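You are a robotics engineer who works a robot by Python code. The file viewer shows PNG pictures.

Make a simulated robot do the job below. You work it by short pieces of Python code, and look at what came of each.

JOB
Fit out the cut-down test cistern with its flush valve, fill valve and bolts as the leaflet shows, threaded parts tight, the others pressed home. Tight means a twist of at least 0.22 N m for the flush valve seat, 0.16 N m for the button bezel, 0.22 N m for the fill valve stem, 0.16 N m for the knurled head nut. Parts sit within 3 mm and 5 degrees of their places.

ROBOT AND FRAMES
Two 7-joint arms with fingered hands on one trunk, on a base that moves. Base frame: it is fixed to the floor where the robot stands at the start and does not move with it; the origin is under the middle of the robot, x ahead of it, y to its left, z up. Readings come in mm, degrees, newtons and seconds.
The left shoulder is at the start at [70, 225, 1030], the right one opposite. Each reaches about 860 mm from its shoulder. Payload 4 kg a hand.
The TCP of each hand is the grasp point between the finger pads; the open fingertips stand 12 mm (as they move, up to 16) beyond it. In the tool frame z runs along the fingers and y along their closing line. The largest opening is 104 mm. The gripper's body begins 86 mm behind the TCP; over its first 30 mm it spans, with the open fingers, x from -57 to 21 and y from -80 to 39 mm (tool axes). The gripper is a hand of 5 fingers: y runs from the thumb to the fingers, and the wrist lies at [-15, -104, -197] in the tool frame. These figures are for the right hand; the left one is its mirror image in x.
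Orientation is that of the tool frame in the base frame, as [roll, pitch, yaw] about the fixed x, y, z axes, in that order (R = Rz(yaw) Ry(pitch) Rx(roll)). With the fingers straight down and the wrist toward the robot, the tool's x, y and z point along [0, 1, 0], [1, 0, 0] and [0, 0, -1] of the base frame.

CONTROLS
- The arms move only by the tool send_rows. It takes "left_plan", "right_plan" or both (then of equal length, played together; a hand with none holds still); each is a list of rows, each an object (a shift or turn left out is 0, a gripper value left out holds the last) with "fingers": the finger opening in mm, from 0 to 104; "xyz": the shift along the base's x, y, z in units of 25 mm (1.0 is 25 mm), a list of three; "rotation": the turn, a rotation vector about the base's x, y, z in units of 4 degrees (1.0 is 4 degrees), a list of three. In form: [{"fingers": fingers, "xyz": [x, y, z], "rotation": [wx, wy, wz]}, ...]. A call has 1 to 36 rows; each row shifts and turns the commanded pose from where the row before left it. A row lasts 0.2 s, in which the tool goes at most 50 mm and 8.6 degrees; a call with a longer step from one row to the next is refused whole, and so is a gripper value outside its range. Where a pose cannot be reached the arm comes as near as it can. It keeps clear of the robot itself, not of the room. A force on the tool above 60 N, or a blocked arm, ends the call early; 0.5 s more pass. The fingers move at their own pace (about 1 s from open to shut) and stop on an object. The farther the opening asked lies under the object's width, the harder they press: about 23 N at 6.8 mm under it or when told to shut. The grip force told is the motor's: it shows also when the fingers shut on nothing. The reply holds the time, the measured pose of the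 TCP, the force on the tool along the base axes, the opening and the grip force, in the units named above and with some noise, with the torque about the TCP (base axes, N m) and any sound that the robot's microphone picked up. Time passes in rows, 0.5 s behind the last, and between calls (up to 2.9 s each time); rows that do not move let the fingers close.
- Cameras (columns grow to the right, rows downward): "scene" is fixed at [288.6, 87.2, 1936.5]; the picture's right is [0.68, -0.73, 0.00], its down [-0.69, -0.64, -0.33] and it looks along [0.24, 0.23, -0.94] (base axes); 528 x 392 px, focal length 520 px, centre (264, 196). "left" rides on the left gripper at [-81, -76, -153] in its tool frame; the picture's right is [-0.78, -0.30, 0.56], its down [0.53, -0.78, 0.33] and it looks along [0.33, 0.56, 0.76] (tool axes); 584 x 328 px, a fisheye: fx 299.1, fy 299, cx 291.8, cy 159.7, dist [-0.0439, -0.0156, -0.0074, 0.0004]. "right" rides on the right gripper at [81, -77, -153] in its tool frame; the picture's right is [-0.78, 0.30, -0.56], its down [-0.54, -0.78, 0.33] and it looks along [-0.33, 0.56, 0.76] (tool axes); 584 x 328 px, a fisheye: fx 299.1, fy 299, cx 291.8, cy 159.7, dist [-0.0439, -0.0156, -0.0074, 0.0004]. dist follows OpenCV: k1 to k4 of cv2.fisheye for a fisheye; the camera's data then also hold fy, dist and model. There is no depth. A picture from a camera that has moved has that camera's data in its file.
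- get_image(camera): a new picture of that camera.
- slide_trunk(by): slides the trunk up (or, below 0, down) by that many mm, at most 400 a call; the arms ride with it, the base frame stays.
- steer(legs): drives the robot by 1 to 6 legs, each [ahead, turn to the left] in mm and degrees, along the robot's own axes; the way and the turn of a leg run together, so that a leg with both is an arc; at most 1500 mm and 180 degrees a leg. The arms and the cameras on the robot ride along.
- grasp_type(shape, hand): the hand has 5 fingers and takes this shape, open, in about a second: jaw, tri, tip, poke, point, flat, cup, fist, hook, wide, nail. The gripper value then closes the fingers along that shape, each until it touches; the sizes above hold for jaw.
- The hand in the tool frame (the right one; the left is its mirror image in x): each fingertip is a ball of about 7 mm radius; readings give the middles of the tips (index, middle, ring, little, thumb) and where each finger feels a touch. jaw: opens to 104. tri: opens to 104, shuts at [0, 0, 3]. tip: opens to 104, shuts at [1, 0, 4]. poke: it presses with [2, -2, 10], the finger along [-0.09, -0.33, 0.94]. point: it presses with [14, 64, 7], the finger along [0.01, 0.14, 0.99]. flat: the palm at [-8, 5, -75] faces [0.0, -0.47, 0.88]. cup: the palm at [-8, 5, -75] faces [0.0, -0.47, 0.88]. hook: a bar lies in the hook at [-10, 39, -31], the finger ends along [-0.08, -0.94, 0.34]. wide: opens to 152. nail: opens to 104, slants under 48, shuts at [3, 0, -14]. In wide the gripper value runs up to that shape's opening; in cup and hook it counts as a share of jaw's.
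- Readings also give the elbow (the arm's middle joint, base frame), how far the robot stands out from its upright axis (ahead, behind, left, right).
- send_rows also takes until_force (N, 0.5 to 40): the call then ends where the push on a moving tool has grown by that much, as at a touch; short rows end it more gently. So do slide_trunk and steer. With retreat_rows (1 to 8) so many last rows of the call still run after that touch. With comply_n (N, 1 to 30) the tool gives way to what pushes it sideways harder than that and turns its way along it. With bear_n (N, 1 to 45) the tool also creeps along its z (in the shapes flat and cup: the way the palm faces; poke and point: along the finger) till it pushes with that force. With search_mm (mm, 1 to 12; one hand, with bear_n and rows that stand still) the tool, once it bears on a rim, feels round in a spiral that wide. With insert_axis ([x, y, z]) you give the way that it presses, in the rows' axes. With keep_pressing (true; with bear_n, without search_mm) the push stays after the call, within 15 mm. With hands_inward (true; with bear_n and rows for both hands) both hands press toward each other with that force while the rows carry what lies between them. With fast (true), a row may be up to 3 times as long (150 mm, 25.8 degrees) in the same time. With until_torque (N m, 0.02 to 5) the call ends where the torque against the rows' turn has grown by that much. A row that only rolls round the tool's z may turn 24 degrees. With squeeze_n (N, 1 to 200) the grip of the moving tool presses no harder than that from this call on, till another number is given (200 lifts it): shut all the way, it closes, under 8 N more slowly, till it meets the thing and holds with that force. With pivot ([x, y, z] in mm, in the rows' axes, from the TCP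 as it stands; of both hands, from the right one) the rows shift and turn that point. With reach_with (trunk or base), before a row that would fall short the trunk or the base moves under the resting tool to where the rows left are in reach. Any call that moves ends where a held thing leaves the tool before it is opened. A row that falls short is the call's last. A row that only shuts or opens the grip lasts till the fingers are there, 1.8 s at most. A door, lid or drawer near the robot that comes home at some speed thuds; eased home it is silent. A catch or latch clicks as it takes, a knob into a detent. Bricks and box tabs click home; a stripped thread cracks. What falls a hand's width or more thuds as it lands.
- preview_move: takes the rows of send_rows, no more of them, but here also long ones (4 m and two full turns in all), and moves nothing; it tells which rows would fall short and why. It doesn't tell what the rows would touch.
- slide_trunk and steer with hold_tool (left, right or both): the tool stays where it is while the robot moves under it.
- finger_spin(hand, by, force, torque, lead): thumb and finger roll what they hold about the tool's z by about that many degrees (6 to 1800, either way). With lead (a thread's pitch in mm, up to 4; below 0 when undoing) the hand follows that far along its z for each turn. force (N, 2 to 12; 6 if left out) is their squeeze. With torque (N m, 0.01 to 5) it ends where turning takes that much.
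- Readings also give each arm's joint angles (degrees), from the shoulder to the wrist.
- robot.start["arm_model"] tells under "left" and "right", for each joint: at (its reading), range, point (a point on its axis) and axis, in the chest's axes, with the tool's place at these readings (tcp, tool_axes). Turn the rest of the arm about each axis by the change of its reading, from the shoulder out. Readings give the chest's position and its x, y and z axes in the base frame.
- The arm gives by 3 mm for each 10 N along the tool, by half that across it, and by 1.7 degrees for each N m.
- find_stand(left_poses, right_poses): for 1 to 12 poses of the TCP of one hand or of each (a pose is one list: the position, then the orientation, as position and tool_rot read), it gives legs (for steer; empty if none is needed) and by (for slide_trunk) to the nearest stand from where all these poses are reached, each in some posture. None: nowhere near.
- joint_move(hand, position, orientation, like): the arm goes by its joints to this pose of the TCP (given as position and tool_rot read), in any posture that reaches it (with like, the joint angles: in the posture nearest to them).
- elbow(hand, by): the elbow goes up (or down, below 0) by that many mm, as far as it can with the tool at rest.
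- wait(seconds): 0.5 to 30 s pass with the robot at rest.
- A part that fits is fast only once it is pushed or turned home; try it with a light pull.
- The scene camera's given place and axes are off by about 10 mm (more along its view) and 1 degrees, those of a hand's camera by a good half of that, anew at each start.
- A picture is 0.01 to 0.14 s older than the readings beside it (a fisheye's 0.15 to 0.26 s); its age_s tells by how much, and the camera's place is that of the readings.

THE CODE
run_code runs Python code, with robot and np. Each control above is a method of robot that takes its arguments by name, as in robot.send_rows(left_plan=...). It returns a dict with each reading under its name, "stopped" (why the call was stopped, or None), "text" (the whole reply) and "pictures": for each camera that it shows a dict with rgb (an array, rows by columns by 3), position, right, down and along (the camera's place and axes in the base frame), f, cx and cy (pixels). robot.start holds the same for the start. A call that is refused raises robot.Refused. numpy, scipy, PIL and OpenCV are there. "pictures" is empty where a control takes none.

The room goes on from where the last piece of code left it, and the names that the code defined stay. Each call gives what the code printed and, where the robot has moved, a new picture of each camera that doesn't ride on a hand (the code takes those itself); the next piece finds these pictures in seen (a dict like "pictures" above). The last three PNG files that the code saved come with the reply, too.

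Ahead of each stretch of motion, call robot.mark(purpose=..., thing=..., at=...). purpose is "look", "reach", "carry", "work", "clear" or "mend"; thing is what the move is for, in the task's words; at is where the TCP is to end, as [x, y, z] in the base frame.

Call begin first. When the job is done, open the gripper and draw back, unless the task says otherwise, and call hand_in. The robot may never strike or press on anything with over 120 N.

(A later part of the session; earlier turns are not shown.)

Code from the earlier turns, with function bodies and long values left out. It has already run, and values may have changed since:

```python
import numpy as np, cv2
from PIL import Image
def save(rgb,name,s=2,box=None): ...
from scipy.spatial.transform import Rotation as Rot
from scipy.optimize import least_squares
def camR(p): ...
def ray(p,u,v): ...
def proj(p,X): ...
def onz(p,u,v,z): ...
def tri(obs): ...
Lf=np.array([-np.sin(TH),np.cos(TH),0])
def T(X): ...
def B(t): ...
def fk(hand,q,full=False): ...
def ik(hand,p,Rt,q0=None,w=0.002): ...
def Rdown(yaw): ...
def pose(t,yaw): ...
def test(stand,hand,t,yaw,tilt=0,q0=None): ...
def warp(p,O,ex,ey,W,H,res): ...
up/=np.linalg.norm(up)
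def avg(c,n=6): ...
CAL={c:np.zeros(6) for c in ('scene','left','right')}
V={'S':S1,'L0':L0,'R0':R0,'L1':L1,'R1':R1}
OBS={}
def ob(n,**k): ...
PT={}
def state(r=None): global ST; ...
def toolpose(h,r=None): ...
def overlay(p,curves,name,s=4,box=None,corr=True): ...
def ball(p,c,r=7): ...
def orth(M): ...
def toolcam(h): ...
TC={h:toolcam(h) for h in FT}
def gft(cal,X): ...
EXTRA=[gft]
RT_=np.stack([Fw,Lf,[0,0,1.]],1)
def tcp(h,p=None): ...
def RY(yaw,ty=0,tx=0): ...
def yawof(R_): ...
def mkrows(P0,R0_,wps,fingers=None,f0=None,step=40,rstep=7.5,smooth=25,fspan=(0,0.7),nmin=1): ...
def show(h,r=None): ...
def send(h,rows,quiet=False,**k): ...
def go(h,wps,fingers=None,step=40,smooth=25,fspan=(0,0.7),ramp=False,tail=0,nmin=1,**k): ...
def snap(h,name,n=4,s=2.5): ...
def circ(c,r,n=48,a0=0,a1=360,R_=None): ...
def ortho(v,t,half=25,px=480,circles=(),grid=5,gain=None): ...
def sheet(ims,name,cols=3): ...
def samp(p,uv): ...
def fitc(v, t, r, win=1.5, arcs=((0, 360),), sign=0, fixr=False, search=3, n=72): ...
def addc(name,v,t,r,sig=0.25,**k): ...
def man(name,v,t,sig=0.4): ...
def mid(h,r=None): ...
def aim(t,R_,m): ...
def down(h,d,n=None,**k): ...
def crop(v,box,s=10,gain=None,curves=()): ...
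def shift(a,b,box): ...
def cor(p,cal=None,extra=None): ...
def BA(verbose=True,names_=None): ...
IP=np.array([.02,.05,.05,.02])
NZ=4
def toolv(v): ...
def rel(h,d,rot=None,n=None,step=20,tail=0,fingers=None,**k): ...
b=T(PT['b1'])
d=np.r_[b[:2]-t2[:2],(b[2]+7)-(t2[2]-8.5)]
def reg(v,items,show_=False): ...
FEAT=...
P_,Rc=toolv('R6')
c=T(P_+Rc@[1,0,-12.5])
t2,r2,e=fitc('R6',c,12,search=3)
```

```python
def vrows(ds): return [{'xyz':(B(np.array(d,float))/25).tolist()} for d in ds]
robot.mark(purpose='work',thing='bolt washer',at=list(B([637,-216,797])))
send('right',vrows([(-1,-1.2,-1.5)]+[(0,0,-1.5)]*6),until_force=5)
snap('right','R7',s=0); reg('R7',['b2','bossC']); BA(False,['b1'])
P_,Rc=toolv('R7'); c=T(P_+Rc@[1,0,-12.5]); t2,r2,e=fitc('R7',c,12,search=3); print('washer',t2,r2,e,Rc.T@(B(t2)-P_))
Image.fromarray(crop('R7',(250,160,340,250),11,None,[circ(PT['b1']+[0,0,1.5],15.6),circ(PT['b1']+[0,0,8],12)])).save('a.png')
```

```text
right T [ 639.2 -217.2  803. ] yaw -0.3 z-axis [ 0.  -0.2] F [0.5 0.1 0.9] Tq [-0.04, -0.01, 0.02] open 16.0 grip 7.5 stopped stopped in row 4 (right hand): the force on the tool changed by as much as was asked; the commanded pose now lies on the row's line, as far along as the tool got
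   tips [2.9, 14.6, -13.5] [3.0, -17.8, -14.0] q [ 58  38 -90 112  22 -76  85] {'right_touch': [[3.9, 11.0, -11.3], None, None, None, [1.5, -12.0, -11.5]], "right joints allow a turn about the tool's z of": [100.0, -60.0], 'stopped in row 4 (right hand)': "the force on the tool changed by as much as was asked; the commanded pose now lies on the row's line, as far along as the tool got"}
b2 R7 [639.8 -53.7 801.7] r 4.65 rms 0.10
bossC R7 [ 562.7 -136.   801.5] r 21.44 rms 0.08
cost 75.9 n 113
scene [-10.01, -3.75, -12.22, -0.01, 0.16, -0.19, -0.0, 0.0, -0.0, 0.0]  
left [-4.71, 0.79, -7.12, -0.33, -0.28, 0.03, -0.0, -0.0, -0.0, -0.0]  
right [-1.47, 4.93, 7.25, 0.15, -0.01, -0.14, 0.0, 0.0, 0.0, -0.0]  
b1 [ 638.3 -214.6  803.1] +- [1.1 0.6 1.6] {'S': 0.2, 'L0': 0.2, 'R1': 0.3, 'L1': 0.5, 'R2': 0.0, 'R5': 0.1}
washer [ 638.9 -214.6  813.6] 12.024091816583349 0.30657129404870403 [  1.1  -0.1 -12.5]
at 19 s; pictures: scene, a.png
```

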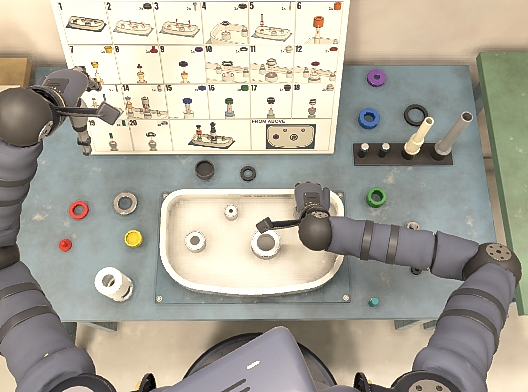

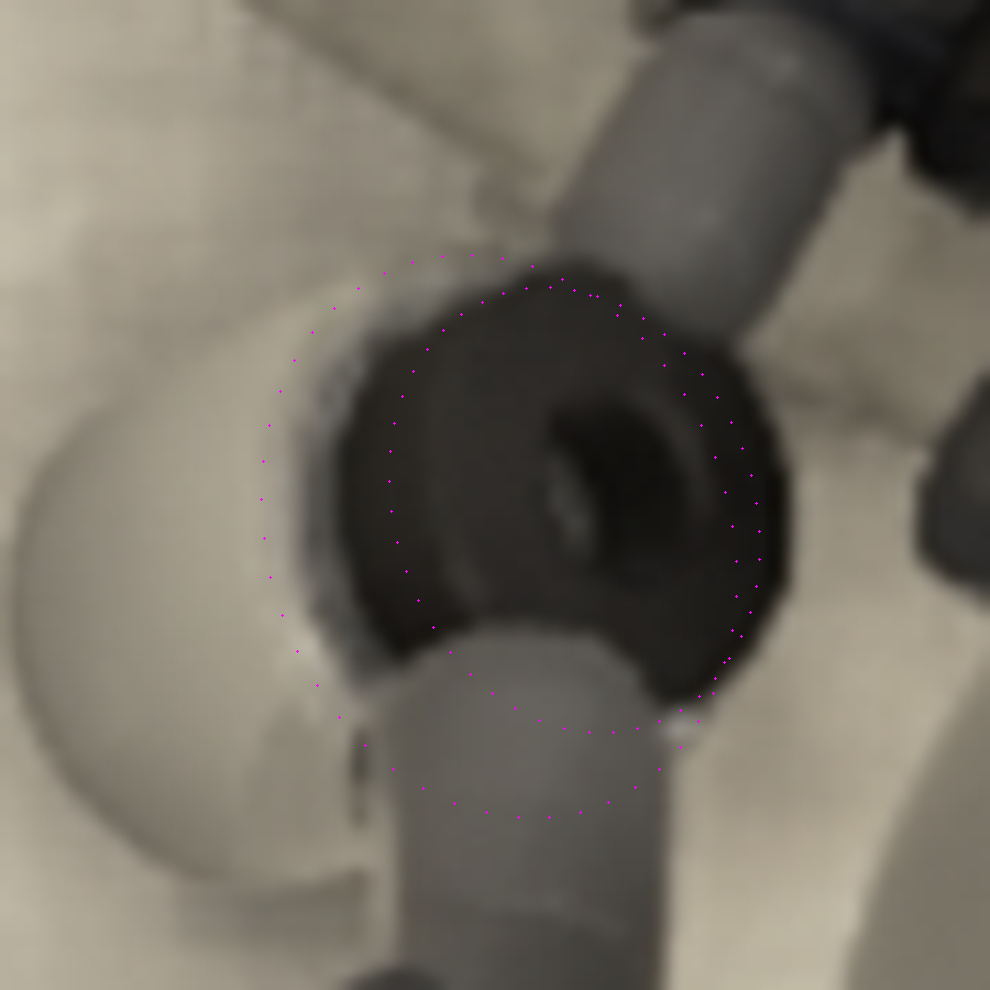

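```python
def still(n): return [{'xyz':[0,0,0]} for i in range(n)]
robot.mark(purpose='work',thing='bolt washer',at=list(B([639,-216,799])))
r=send('right',still(7),bear_n=12,squeeze_n=12)
print(T(np.array(r['right_position'])))
snap('right','R8',s=0); reg('R8',['b2','bossC']); BA(False,['b1'])
P_,Rc=toolv('R8'); print('tool',T(P_)); c=T(P_+Rc@[1,0,-12.5]); t2,r2,e=fitc('R8',c,12,search=3); print('washer',t2,r2,e,Rc.T@(B(t2)-P_))
Image.fromarray(crop('R8',(250,160,340,250),11,None,[circ(PT['b1']+[0,0,1.5],15.6),circ(PT['b1']+[0,0,8],12)])).save('a.png')
```

```text
right T [ 638.3 -215.9  803.7] yaw -0.2 z-axis [ 0.4 -0.1] F [-2.  -0.1 12.1] Tq [0.02, -0.04, 0.02] open 17.5 grip 12.0 stopped None
   tips [2.6, 14.7, -14.9] [1.6, -17.1, -14.9] q [ 58  37 -90 112  21 -76  85] {'left_mean force': [-0.1, -0.08, -0.05], 'right_mean force': [-0.72, -1.23, 9.79], 'right_touch': [[3.2, 11.1, -8.8], None, None, None, [-0.1, -12.9, -10.3]], "right joints allow a turn about the tool's z of": [100.0, -60.0]}
[ 638.6 -216.1  803.6]
b2 R8 [639.  -52.2 802.9] r 4.67 rms 0.09
bossC R8 [ 561.5 -134.9  802.7] r 21.55 rms 0.08
cost 86.4 n 117
scene [-9.87, -3.88, -11.35, -0.02, 0.15, -0.2, -0.0, 0.0, -0.0, 0.0]  
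left [-4.68, 0.63, -7.41, -0.36, -0.28, 0.05, -0.0, -0.0, -0.0, -0.0]  
right [-1.42, 4.92, 7.11, 0.15, -0.03, -0.14, 0.0, 0.0, 0.0, -0.0]  
b1 [ 637.9 -214.5  803.9] +- [1.1 0.6 1.6] {'S': 0.2, 'L0': 0.2, 'R1': 0.3, 'L1': 0.5, 'R2': 0.0, 'R5': 0.1}
tool [ 639.1 -215.5  801.3]
washer [ 639.2 -214.9  813.8] 12.18801738745041 0.33673120376849974 [  0.5   0.2 -12.5]
at 21 s; pictures: scene, a.png
```

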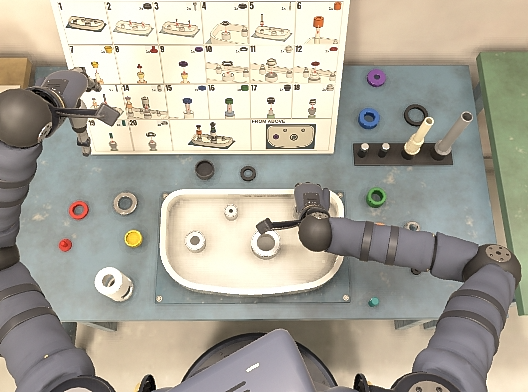

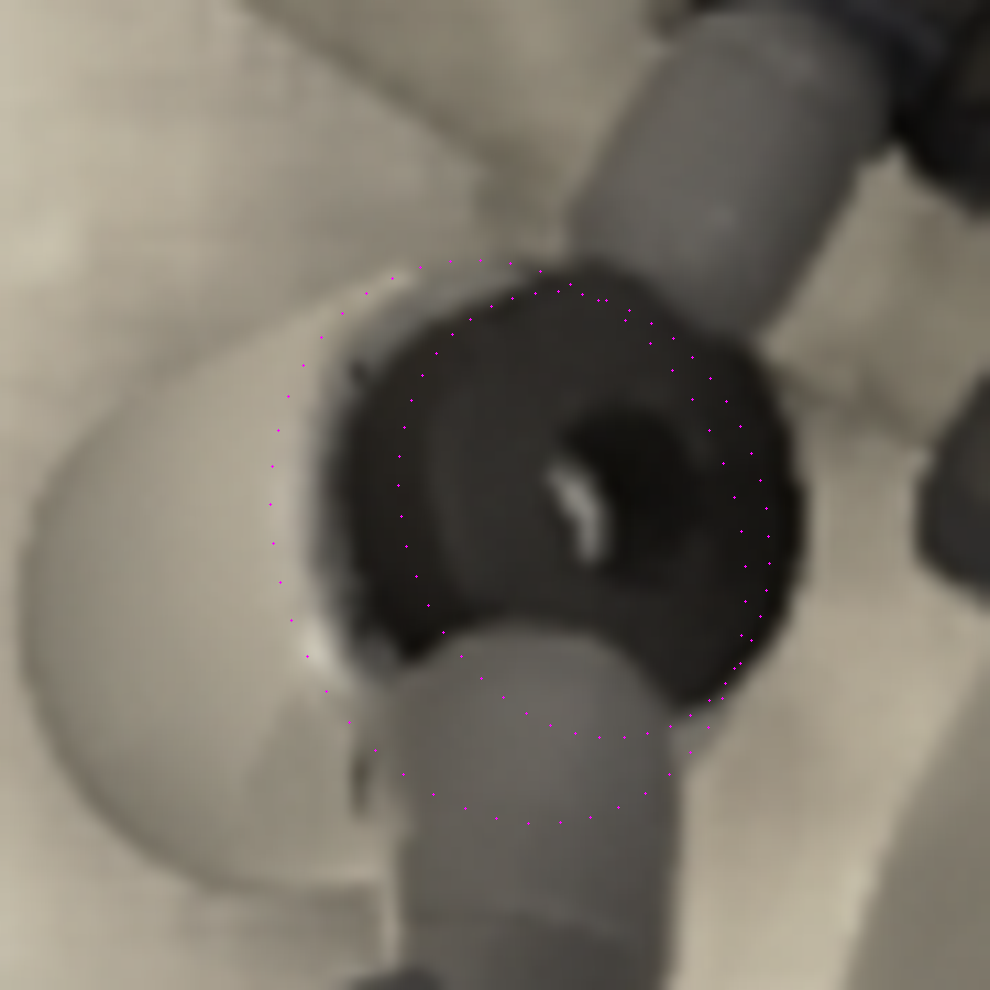

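```python
robot.mark(purpose='work',thing='bolt washer',at=list(B([638.5,-216,805])))
r=send('right',vrows([(0,0,2),(0,0,2),(0,0,1.5)])+still(2),until_force=18)
print(T(np.array(r['right_position'])))
snap('right','R9',s=0); reg('R9',['b2','bossC'])
sheet([crop(v,(255,170,330,245),7,(0,200)) for v in ('R6','R7','R8','R9')],'a.png',2)
```

```text
right T [ 638.3 -215.9  801.5] yaw -0.1 z-axis [ 0.1 -0.3] F [-1.1  0.6  2.8] Tq [0.01, -0.01, 0.02] open 17.0 grip 12.0 stopped None
   tips [2.6, 14.7, -14.9] [2.7, -17.8, -15.1] q [ 58  37 -90 112  21 -76  84] {'left_mean force': [0.06, 0.36, -0.12], 'right_mean force': [-0.65, 0.53, 3.0], 'right_touch': [[3.3, 11.2, -9.7], None, None, None, [1.6, -13.0, -11.4]], "right joints allow a turn about the tool's z of": [100.0, -60.0]}
[ 638.7 -216.5  804. ]
b2 R9 [637.1 -53.9 804.2] r 4.54 rms 0.08
bossC R9 [ 561.4 -134.4  803.9] r 21.01 rms 0.08
at 22 s; pictures: scene, a.png
```

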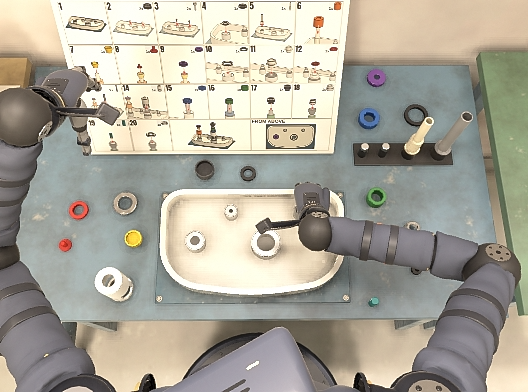

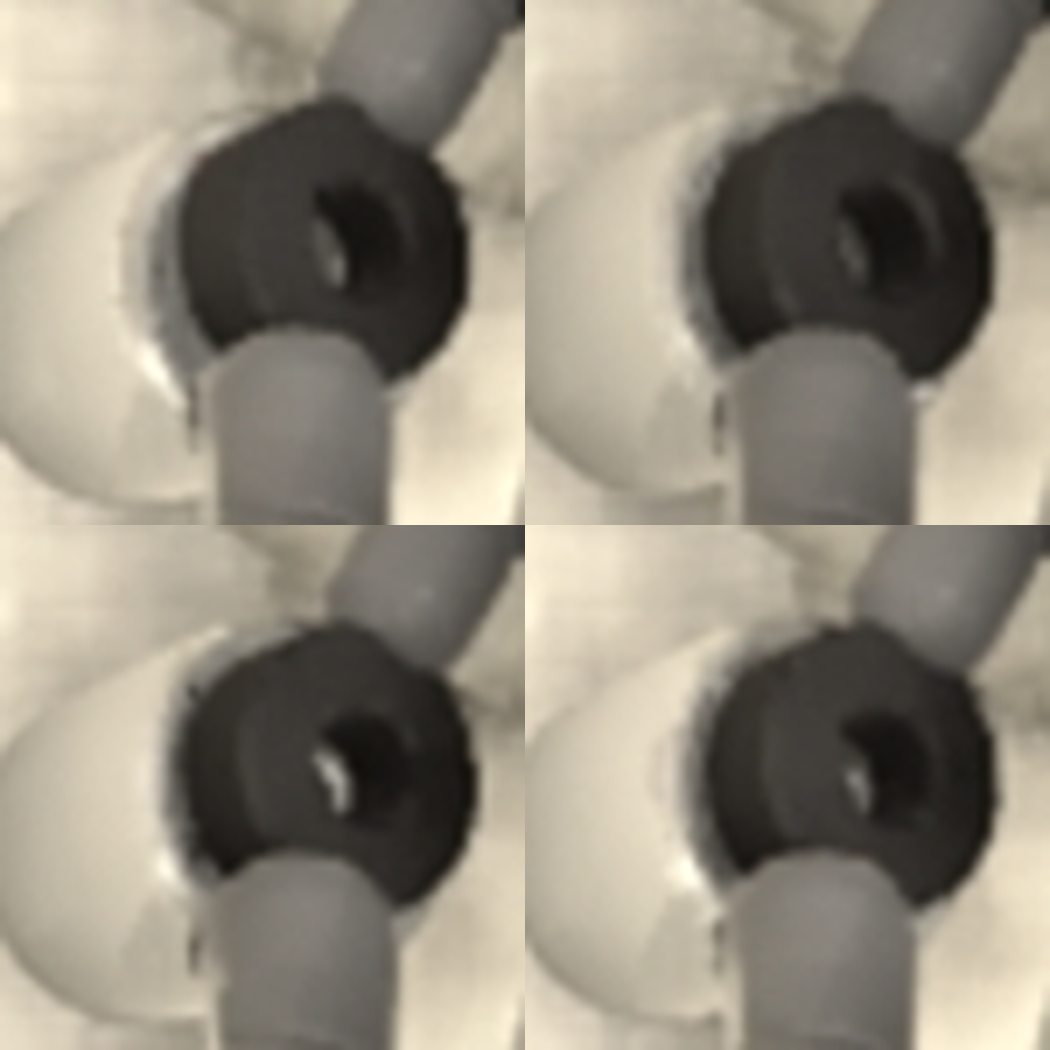

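```python
r=send('right',vrows([(0,0,2),(0,0,2)])+still(2))
print(T(np.array(r['right_position'])))
snap('right','R10',s=0); reg('R10',['b2','bossC'])
sheet([crop(v,(255,170,330,245),7,(0,200)) for v in ('R7','R8','R9','R10')],'a.png',2)
```

```text
right T [ 637.8 -215.8  804.6] yaw -0.2 z-axis [ 0.  -0.5] F [ 0.2 -1.1 -0.1] Tq [0.02, -0.04, 0.0] open 16.7 grip 12.1 stopped None
   tips [2.6, 14.7, -14.9] [2.7, -17.8, -15.1] q [ 58  37 -90 112  22 -77  84] {'left_mean force': [-0.09, -0.11, 0.28], 'right_mean force': [0.59, 0.49, -0.13], 'right_touch': [[3.1, 11.4, -10.2], None, None, None, [0.7, -11.4, -11.6]], "right joints allow a turn about the tool's z of": [100.0, -60.0]}
[ 638.4 -216.1  804.5]
b2 R10 [637.1 -53.1 804.2] r 4.60 rms 0.08
bossC R10 [ 561.  -134.2  803.9] r 21.19 rms 0.09
at 23 s; pictures: scene, a.png
```

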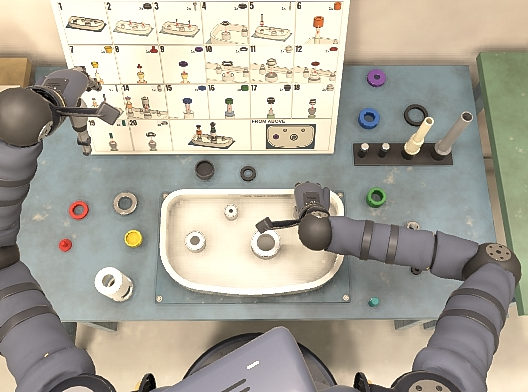

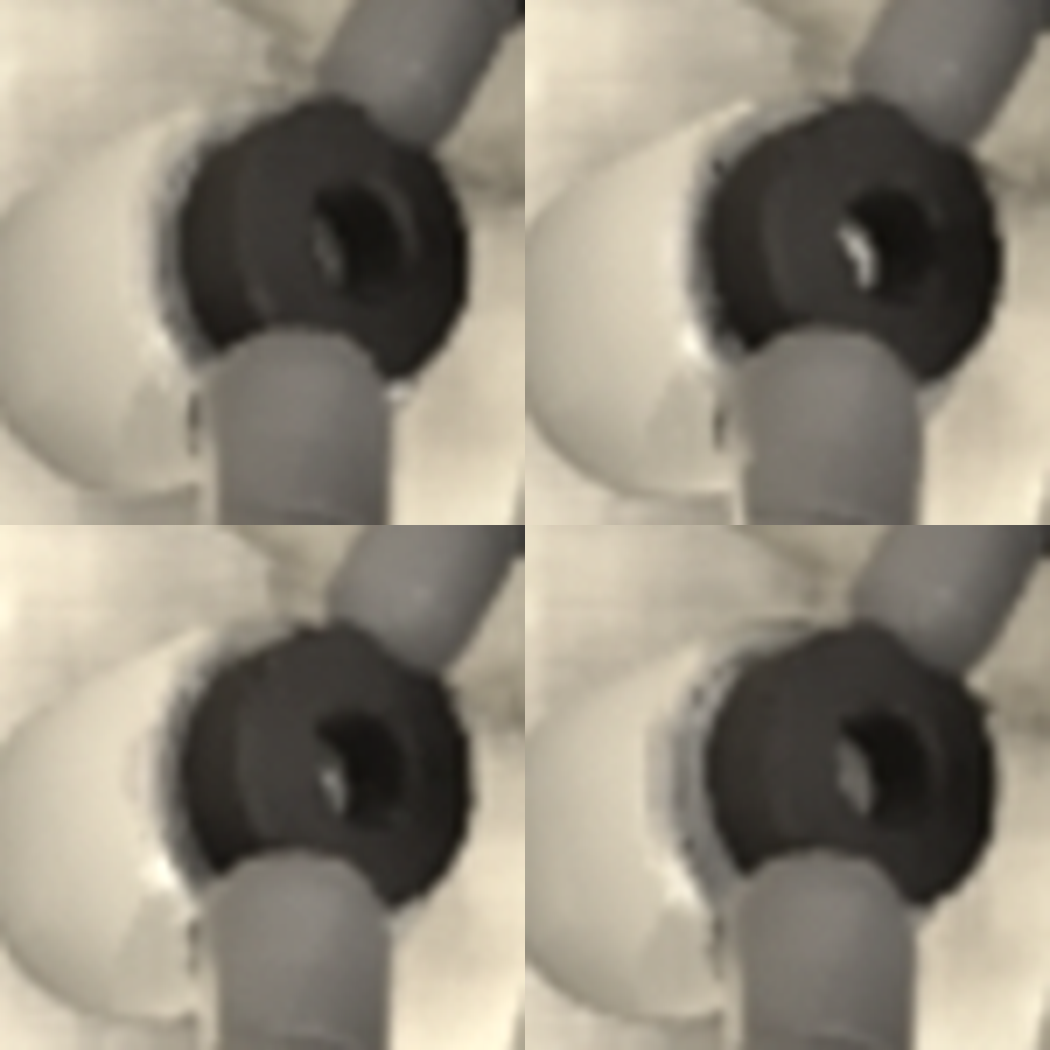

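```python
BA(False,['b1','b2','bossC'])
def multi(vs,t,half,px=700,gain='auto'):
    g=np.mean([ortho(V[v],t,half,px,grid=0).astype(float) for v in vs],0); lo,hi=np.percentile(g,[2,99.5])
    return np.clip((g-lo)/(hi-lo)*255,0,255).astype(np.uint8)
vs=['R6','R7','R8','R9','R10']
sheet([multi(vs,T(PT['b2']),22),multi(vs,T(PT['bossC']),42),multi(['R2'],T(PT['b1']),22),multi(['R5'],T(PT['b1']),22)],'a.png',2)
Image.fromarray(np.mean([warp(cor(V[v]),B([797,295,762])+up*190-Lf*280,-Lf,-up,1400,800,0.23).astype(float) for v in ['R5']],0).astype(np.uint8)).save('b.png')
```

```text
cost 89.4 n 125
scene [-9.7, -4.03, -11.04, -0.04, 0.14, -0.22, -0.0, 0.0, -0.0, 0.0]  
left [-4.69, 0.49, -7.51, -0.39, -0.27, 0.05, -0.0, -0.0, -0.0, -0.0]  
right [-1.33, 4.91, 7.18, 0.14, -0.05, -0.16, 0.0, 0.0, 0.0, -0.0]  
b1 [ 637.7 -214.5  804.1] +- [1.1 0.5 1.5] {'S': 0.2, 'L0': 0.2, 'R1': 0.3, 'L1': 0.5, 'R2': 0.0, 'R5': 0.1}
b2 [637.2 -54.1 804.6] +- [0.9 0.8 1.6] {'S': 0.3, 'L0': 0.3, 'R1': 0.1, 'L1': 0.2, 'R5': 0.2, 'R6': 0.1, 'R7': 0.1, 'R8': 0.1, 'R9': 0.0, 'R10': 0.1}
bossC [ 561.9 -134.4  804.3] +- [0.8 0.6 1.8] {'S': 0.1, 'L0': 0.1, 'R1': 0.6, 'L1': 0.1, 'R5': 0.2, 'R6': 0.1, 'R7': 0.1, 'R8': 0.1, 'R9': 0.0, 'R10': 0.1}
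at 23 s; pictures: a.png, b.png
```

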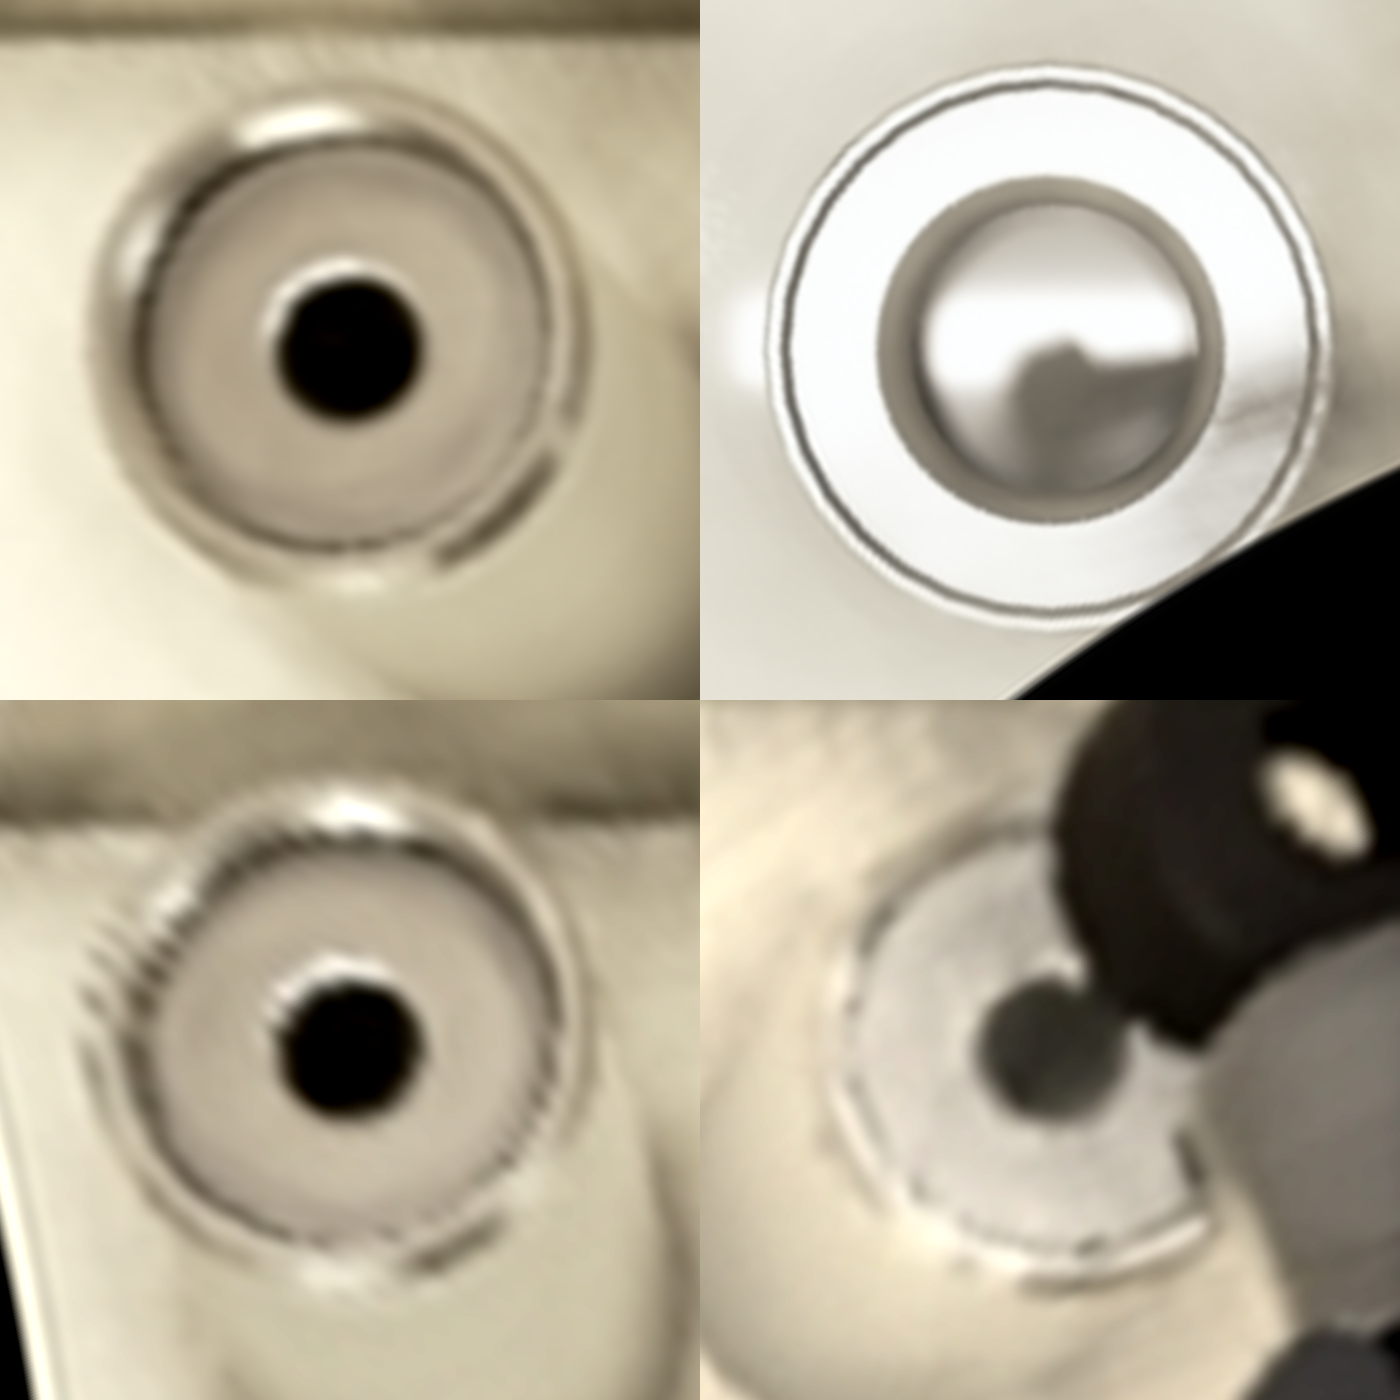

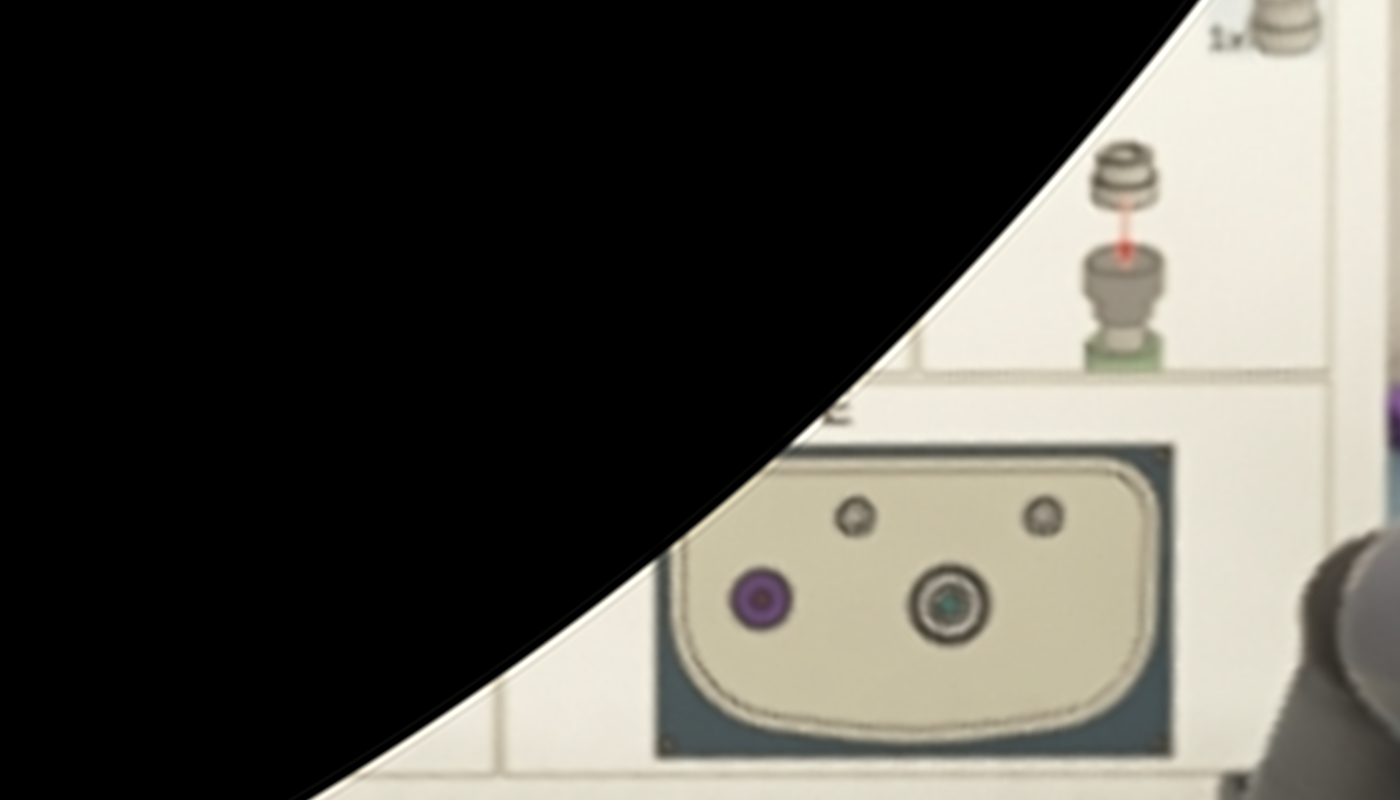

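```python
for v in ('R6','R7','R8','R9','R10'):
    P_,Rc=toolv(v); c=T(P_+Rc@[1,0,-12.5]); t2,r2,e=fitc(v,c,12,search=1.5); print(v,T(P_),'washer',t2,round(r2,2),t2-T(PT['b1']))
d=T(PT['b1'])-t2
robot.mark(purpose='work',thing='bolt washer',at=list(B([638,-216,800])))
r=send('right',vrows([(0,0,-2)])+still(9),bear_n=24,squeeze_n=20)
print(T(np.array(r['right_position'])))
snap('right','R11',s=0); reg('R11',['b2','bossC'])
sheet([crop(v,(255,170,330,245),7,(0,200)) for v in ('R8','R11')],'a.png',2)
```

```text
R6 [ 639.  -214.7  804.6] washer [ 638.9 -213.6  817.1] 11.97 [ 1.3  0.9 13. ]
R7 [ 638.5 -215.8  802.1] washer [ 638.4 -214.6  814.6] 12.03 [ 0.7 -0.1 10.5]
R8 [ 638.8 -215.4  801.5] washer [ 639.  -214.9  814. ] 12.18 [ 1.3 -0.4  9.9]
R9 [ 638.8 -215.8  801.4] washer [ 638.8 -214.9  813.9] 12.12 [ 1.1 -0.4  9.7]
R10 [ 638.7 -215.9  803.7] washer [ 638.8 -215.   816.1] 12.07 [ 1.1 -0.5 12. ]
right T [ 639.1 -217.6  802.3] yaw -0.5 z-axis [ 1.  -0.1] F [-5.2 -4.6 23.1] Tq [0.08, -0.21, -0.12] open 17.3 grip 20.5 stopped None
   tips [4.1, 15.0, -14.0] [2.7, -18.2, -14.6] q [ 57  37 -89 112  20 -76  85] {'left_mean force': [0.21, -0.02, -0.03], 'right_mean force': [-0.7, -6.18, 22.48], 'right_touch': [[3.5, 9.9, -9.2], None, None, None, [-1.0, -13.1, -8.9]], "right joints allow a turn about the tool's z of": [100.0, -60.0]}
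[ 638.4 -217.8  801.3]
b2 R11 [638.  -54.7 804.6] r 4.54 rms 0.08
bossC R11 [ 561.9 -135.7  804.3] r 21.17 rms 0.09
at 25 s; pictures: scene, a.png
```

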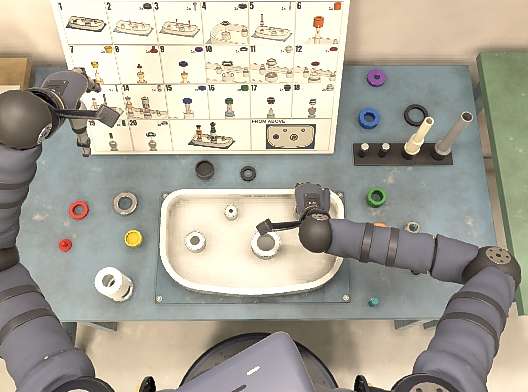

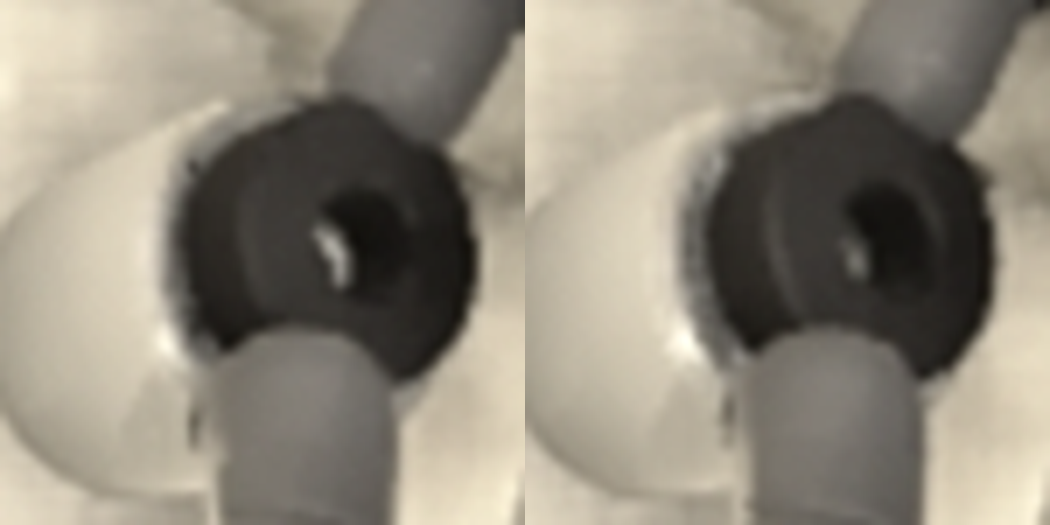

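```python
BA(False,['b1'])
for v in ('R8','R10','R11'):
    P_,Rc=toolv(v); c=T(P_+Rc@[1,0,-12.5]); t2,r2,e=fitc(v,c,12,search=1.5); print(v,T(P_),'washer',t2,round(r2,2),t2-T(PT['b1']))
b=T(PT['b1'])
sheet([ortho(v,b+[0,0,1.7],22,px=660,circles=[(*(b+[0,0,1.7]),15.8),(*(b+[0,0,1.7]),13.3),(*(b+[0,0,8]),12)],gain=(0,220)) for v in ('R5','R8','R10','R11')],'a.png',2)
```

```text
cost 91.9 n 129
scene [-9.76, -4.0, -10.83, -0.03, 0.15, -0.21, -0.0, 0.0, -0.0, 0.0]  
left [-4.68, 0.52, -7.54, -0.38, -0.27, 0.05, -0.0, -0.0, -0.0, -0.0]  
right [-1.39, 4.87, 7.12, 0.14, -0.04, -0.15, 0.0, 0.0, 0.0, -0.0]  
b1 [ 637.6 -214.6  804.3] +- [1.1 0.5 1.5] {'S': 0.2, 'L0': 0.2, 'R1': 0.3, 'L1': 0.5, 'R2': 0.0, 'R5': 0.0}
R8 [ 638.8 -215.6  801.7] washer [ 639.  -215.1  814.2] 12.19 [ 1.3 -0.5  9.8]
R10 [ 638.7 -216.1  803.8] washer [ 638.7 -215.1  816.3] 12.08 [ 1.1 -0.5 12. ]
R11 [ 639.1 -216.5  801.2] washer [ 639.1 -215.6  813.7] 12.01 [ 1.5 -1.   9.4]
at 25 s; pictures: a.png
```

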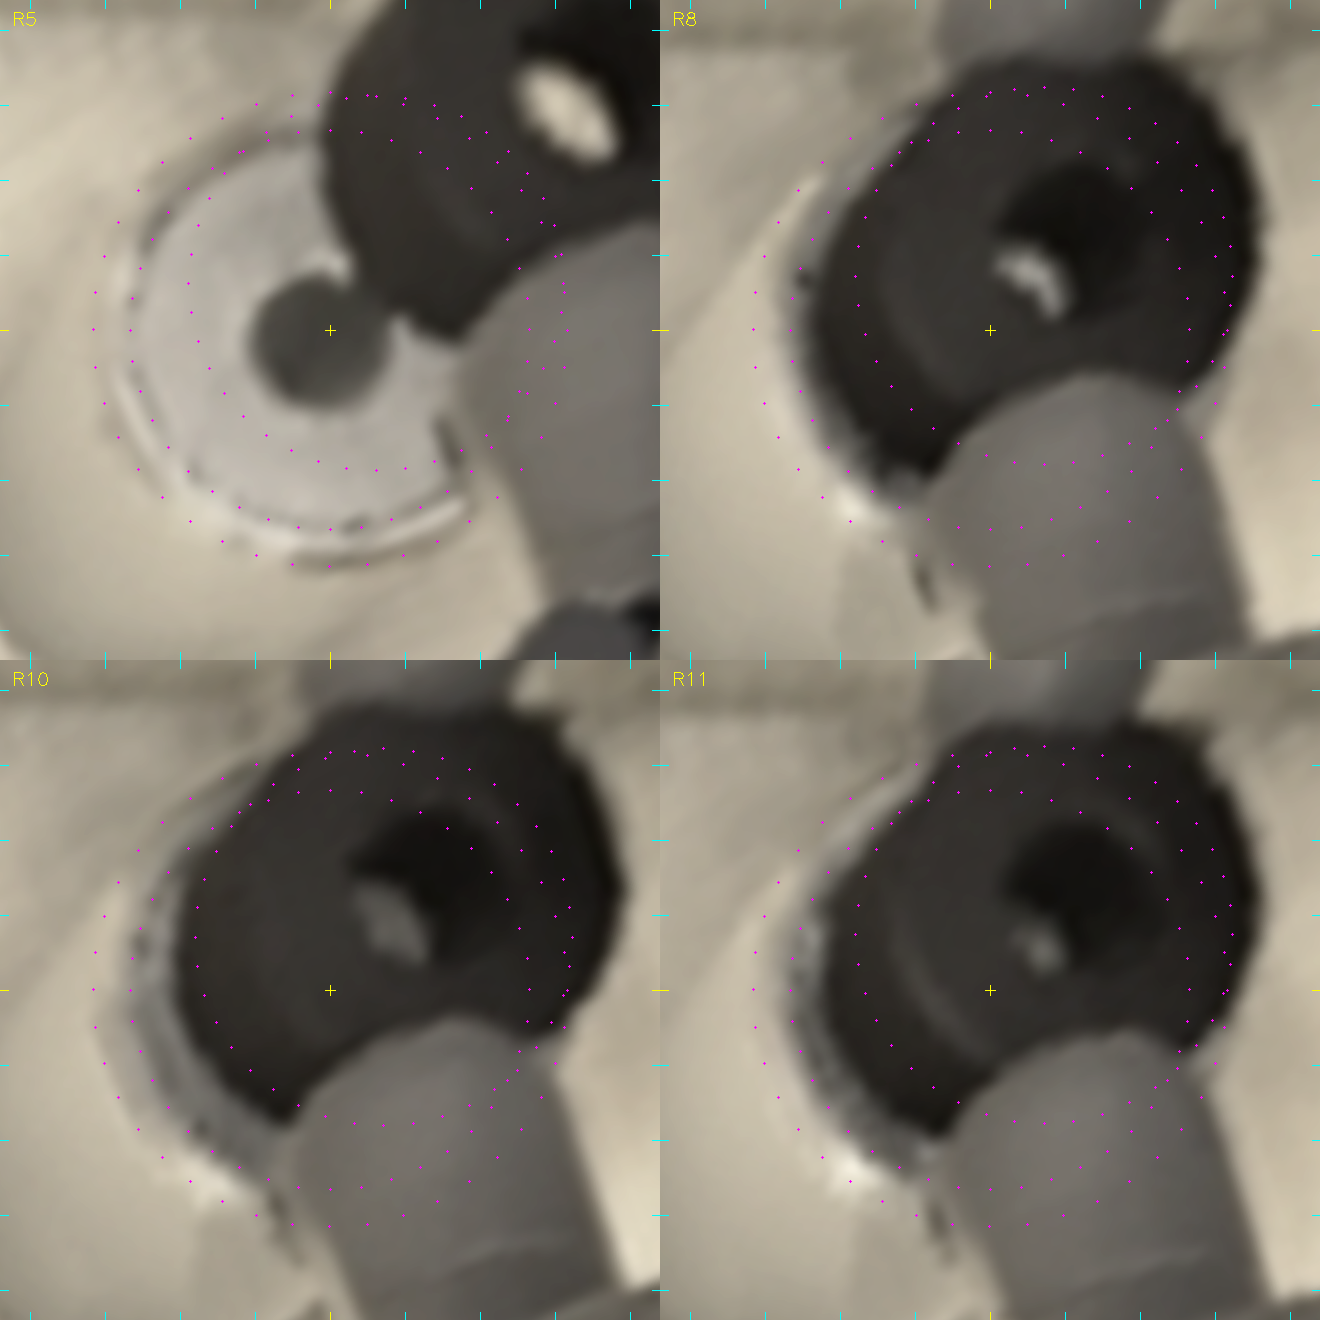

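```python
robot.mark(purpose='mend',thing='bolt washer',at=list(B([637.3,-215.2,804])))
r=send('right',vrows([(0,0,5),(0,0,5),(0,0,4),(-0.7,0.4,2),(-0.7,0.5,0)])+still(2),squeeze_n=10)
def held(v,tz,r0,guess=(1,0),**k):
    P_,Rc=toolv(v); c=T(P_+Rc@[guess[0],guess[1],tz]); t2,r2,e=fitc(v,c,r0,**k); print(v,'tool',T(P_),'part',t2,'r %.2f rms %.2f'%(r2,e),'in tool',Rc.T@(B(t2)-P_)); return t2
snap('right','R12',s=0); reg('R12',['b2','bossC']); BA(False,['b1']); b=T(PT['b1'])
t2=held('R12',-12.5,12,search=1.5); print(t2-b)
sheet([ortho(v,b+[0,0,1.7],22,px=660,circles=[(*(b+[0,0,1.7]),15.8),(*(b+[0,0,1.7]),13.3),(*t2,12)],gain=(0,220)) for v in ('R12',)],'a.png',2)
```

```text
right T [ 636.4 -216.5  806.5] yaw -0.0 z-axis [-0.1 -0.5] F [ 0.3  0.  -0.3] Tq [-0.01, -0.01, 0.01] open 15.8 grip 9.7 stopped None
   tips [3.8, 14.7, -12.9] [1.9, -18.0, -14.1] q [ 57  38 -89 113  22 -77  84] {'left_mean force': [0.49, 0.36, 0.11], 'right_mean force': [0.11, 0.17, -0.05], 'right_touch': [[1.6, 10.0, -11.0], None, None, None, [0.1, -12.0, -10.2]], "right joints allow a turn about the tool's z of": [100.0, -60.0]}
b2 R12 [637.4 -54.1 804.9] r 4.55 rms 0.09
bossC R12 [ 561.6 -135.   804.5] r 21.10 rms 0.09
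cost 93.3 n 133
scene [-9.74, -4.03, -10.71, -0.04, 0.15, -0.21, -0.0, 0.0, -0.0, 0.0]  
left [-4.67, 0.5, -7.58, -0.39, -0.27, 0.05, -0.0, -0.0, -0.0, -0.0]  
right [-1.39, 4.85, 7.1, 0.13, -0.04, -0.15, 0.0, 0.0, 0.0, -0.0]  
b1 [ 637.6 -214.6  804.5] +- [1.1 0.5 1.5] {'S': 0.2, 'L0': 0.2, 'R1': 0.3, 'L1': 0.5, 'R2': 0.0, 'R5': 0.0}
R12 tool [ 636.7 -216.1  805.7] part [ 636.5 -214.8  818.2] r 11.84 rms 0.26 in tool [  1.1  -0.2 -12.5]
[-1.  -0.3 13.7]
at 27 s; pictures: scene, a.png
```

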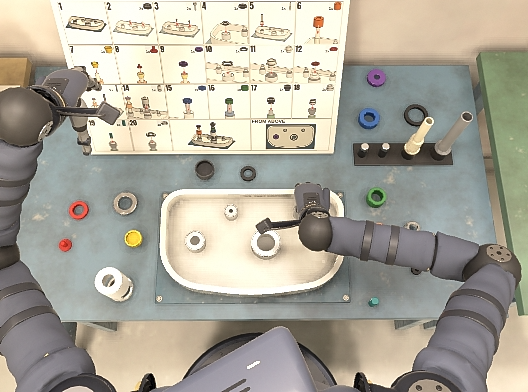

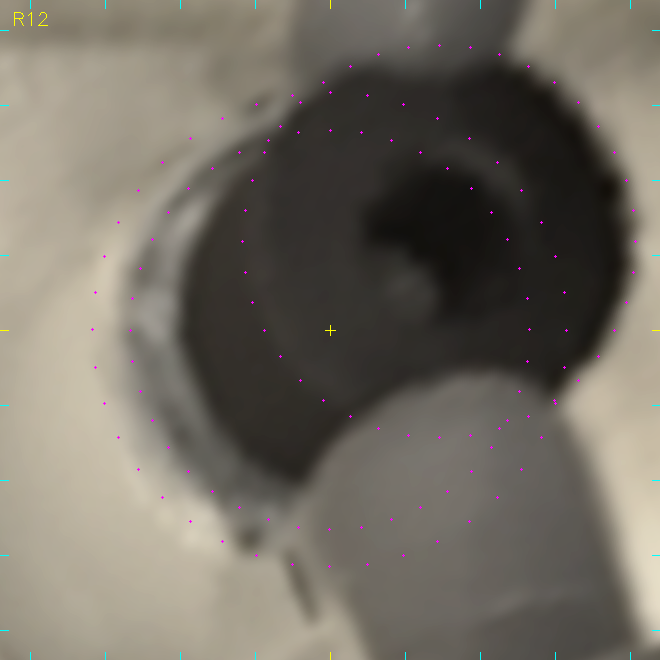

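```python
robot.mark(purpose='work',thing='bolt washer',at=list(B([637.3,-215.6,800])))
r=send('right',vrows([(0.7,0.6,-1.5)]+[(0,0,-1.5)]*7),until_force=5)
def chk(v,tgt,feats,tz,r0,guess=(1,0),half=22,lip=(13.3,15.8),gain=(0,220),**k):
    snap(V[v]['cam'] if v in V else ('right' if v[0]=='R' else 'left'),v,s=0); reg(v,feats); BA(False,[tgt]); b=T(PT[tgt])
    t2=held(v,tz,r0,guess,search=1.5,**k); print('offset',t2-b)
    sheet([ortho(v,b+[0,0,1.7],half,px=660,circles=[(*(b+[0,0,1.7]),x) for x in lip]+[(*t2,r0)],gain=gain)],'a.png',2); return t2-b
chk('R13','b1',['b2','bossC'],-12.5,12)
```

```text
right T [ 637.5 -215.1  802.3] yaw -0.0 z-axis [-0.2 -0.3] F [ 0.2 -0.5  1.1] Tq [-0.01, -0.01, -0.02] open 15.8 grip 10.1 stopped stopped in row 5 (right hand): the force on the tool changed by as much as was asked; the commanded pose now lies on the row's line, as far along as the tool got
   tips [3.8, 14.7, -12.9] [1.9, -18.0, -14.1] q [ 57  37 -89 112  21 -77  84] {'right_touch': [[2.4, 9.9, -10.1], None, None, None, [0.0, -11.8, -10.8]], "right joints allow a turn about the tool's z of": [100.0, -60.0], 'stopped in row 5 (right hand)': "the force on the tool changed by as much as was asked; the commanded pose now lies on the row's line, as far along as the tool got"}
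b2 R13 [636.6 -54.5 805.1] r 4.53 rms 0.08
bossC R13 [ 561.2 -134.9  804.7] r 20.97 rms 0.09
cost 93.7 n 137
scene [-9.71, -4.06, -10.68, -0.04, 0.15, -0.21, -0.0, 0.0, -0.0, -0.0]  
left [-4.68, 0.48, -7.57, -0.39, -0.27, 0.05, -0.0, -0.0, -0.0, -0.0]  
right [-1.38, 4.83, 7.13, 0.13, -0.04, -0.15, 0.0, 0.0, 0.0, -0.0]  
b1 [ 637.6 -214.6  804.5] +- [1.1 0.5 1.5] {'S': 0.2, 'L0': 0.2, 'R1': 0.3, 'L1': 0.5, 'R2': 0.1, 'R5': 0.0}
R13 tool [ 638.2 -214.9  802.2] part [ 637.8 -214.   814.7] r 12.06 rms 0.24 in tool [  0.8  -0.4 -12.5]
offset [ 0.2  0.6 10.2]
at 28 s; pictures: scene, a.png
```

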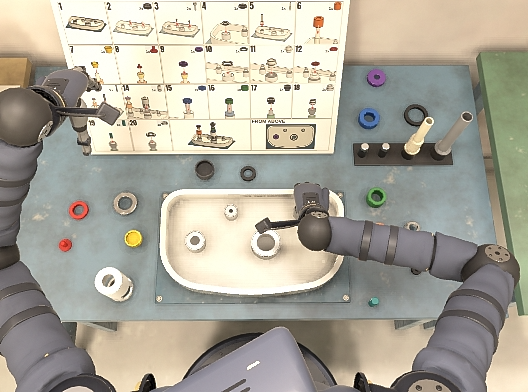

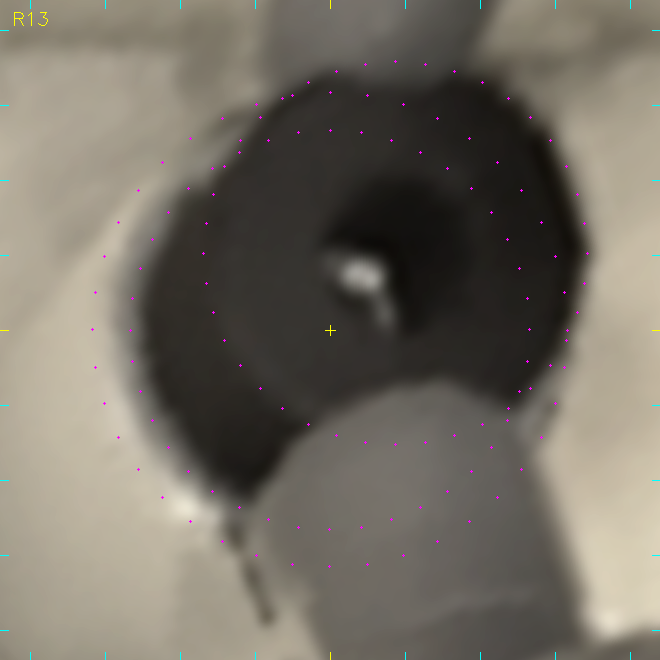

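```python
r=send('right',still(10),bear_n=20,search_mm=2,squeeze_n=16)
chk('R14','b1',['b2','bossC'],-12.5,12)
```

```text
right T [ 638.7 -214.9  803.5] yaw -0.1 z-axis [ 0.2 -0.2] F [-0.1 -0.5  0.5] Tq [-0.03, -0.01, 0.04] open 15.0 grip 15.7 stopped None
   tips [4.8, 14.6, -12.7] [2.7, -17.2, -13.5] q [ 55  37 -86 112  20 -78  82] {'left_mean force': [-0.02, -0.03, 0.03], 'right_mean force': [-0.47, -0.77, 4.11], 'right_touch': [[2.4, 10.7, -8.6], None, None, None, [-0.3, -12.2, -10.2]], "right joints allow a turn about the tool's z of": [100.0, -60.0], 'the right tool went since the first touch': [-1.5, 1.3, 0.4]}
b2 R14 [638.7 -54.2 805.1] r 4.57 rms 0.09
bossC R14 [ 562.8 -135.1  804.7] r 21.09 rms 0.08
cost 95.7 n 141
scene [-9.77, -4.02, -10.54, -0.03, 0.16, -0.21, -0.0, 0.0, -0.0, -0.0]  
left [-4.67, 0.51, -7.62, -0.38, -0.27, 0.05, -0.0, -0.0, -0.0, -0.0]  
right [-1.42, 4.84, 7.04, 0.13, -0.03, -0.15, 0.0, 0.0, 0.0, -0.0]  
b1 [ 637.6 -214.6  804.6] +- [1.1 0.5 1.5] {'S': 0.2, 'L0': 0.2, 'R1': 0.3, 'L1': 0.5, 'R2': 0.1, 'R5': 0.0}
R14 tool [ 637.8 -214.5  802.5] part [ 637.6 -212.8  815. ] r 11.68 rms 0.28 in tool [  1.6  -0.2 -12.5]
offset [ 0.1  1.8 10.3]
at 45 s; pictures: scene, a.png
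```

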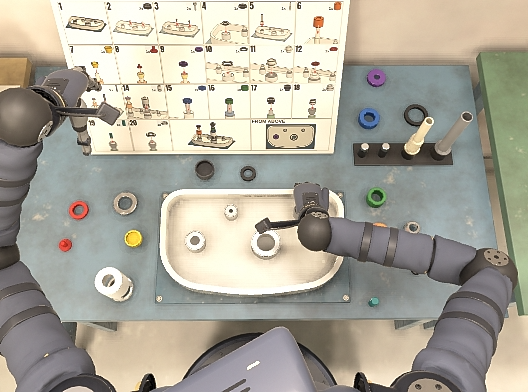

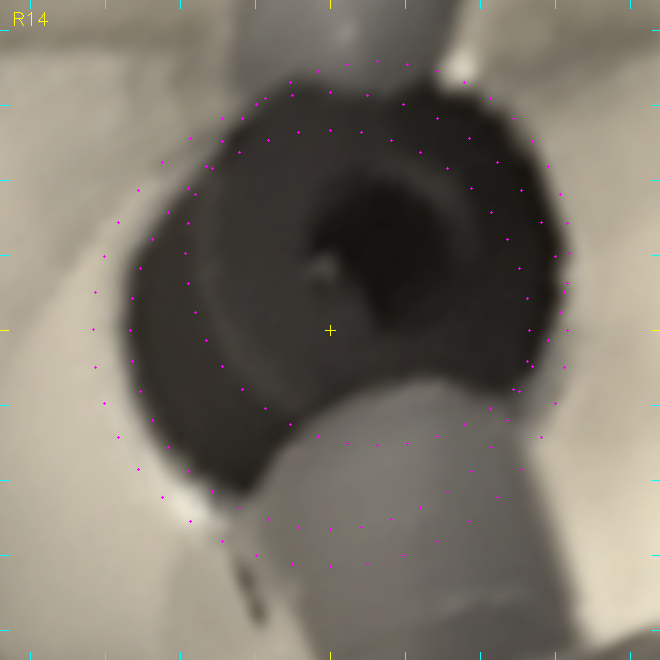

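```python
robot.mark(purpose='mend',thing='bolt washer',at=list(B([637.6,-216,816])))
r=send('right',vrows([(0,-1.5,0)])+still(1)+[{'fingers':30}]+vrows([(0,0,5),(0,0,7)]),squeeze_n=10)
snap('right','R15',s=0); reg('R15',['b2','bossC']); BA(False,['b1']); b=T(PT['b1'])
t2,r2,e=fitc('R15',b+[0,0,8],12,search=2); print(t2-b,r2,e)
sheet([ortho('R15',b+[0,0,1.7],22,px=660,circles=[(*(b+[0,0,1.7]),x) for x in (13.3,15.8)]+[(*(b+[0,0,8]),12)],gain=(0,220)),crop('R15',(245,170,311,236),10)],'a.png',2)
```

```text
right T [ 638.2 -214.7  816. ] yaw -0.2 z-axis [ 0.2 -0.3] F [-0.3 -0.7 -0.5] Tq [-0.0, 0.03, 0.03] open 29.2 grip 0.1 stopped None
   tips [1.5, 21.8, -13.5] [2.1, -22.7, -15.2] q [ 56  38 -85 114  22 -79  81] {"right joints allow a turn about the tool's z of": [100.0, -230.0]}
b2 R15 [637.2 -52.8 805.3] r 4.60 rms 0.09
bossC R15 [ 561.1 -133.8  804.9] r 21.16 rms 0.09
cost 98.6 n 145
scene [-9.7, -4.05, -10.51, -0.04, 0.15, -0.21, -0.0, 0.0, -0.0, -0.0]  
left [-4.66, 0.46, -7.68, -0.4, -0.27, 0.05, -0.0, -0.0, -0.0, -0.0]  
right [-1.39, 4.87, 7.06, 0.14, -0.04, -0.15, 0.0, 0.0, 0.0, -0.0]  
b1 [ 637.5 -214.6  804.7] +- [1.1 0.5 1.5] {'S': 0.2, 'L0': 0.2, 'R1': 0.4, 'L1': 0.5, 'R2': 0.1, 'R5': 0.0}
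[ 0.7 -0.4  8. ] 12.021143042550307 0.29299754374061493
at 48 s; pictures: scene, a.png
```

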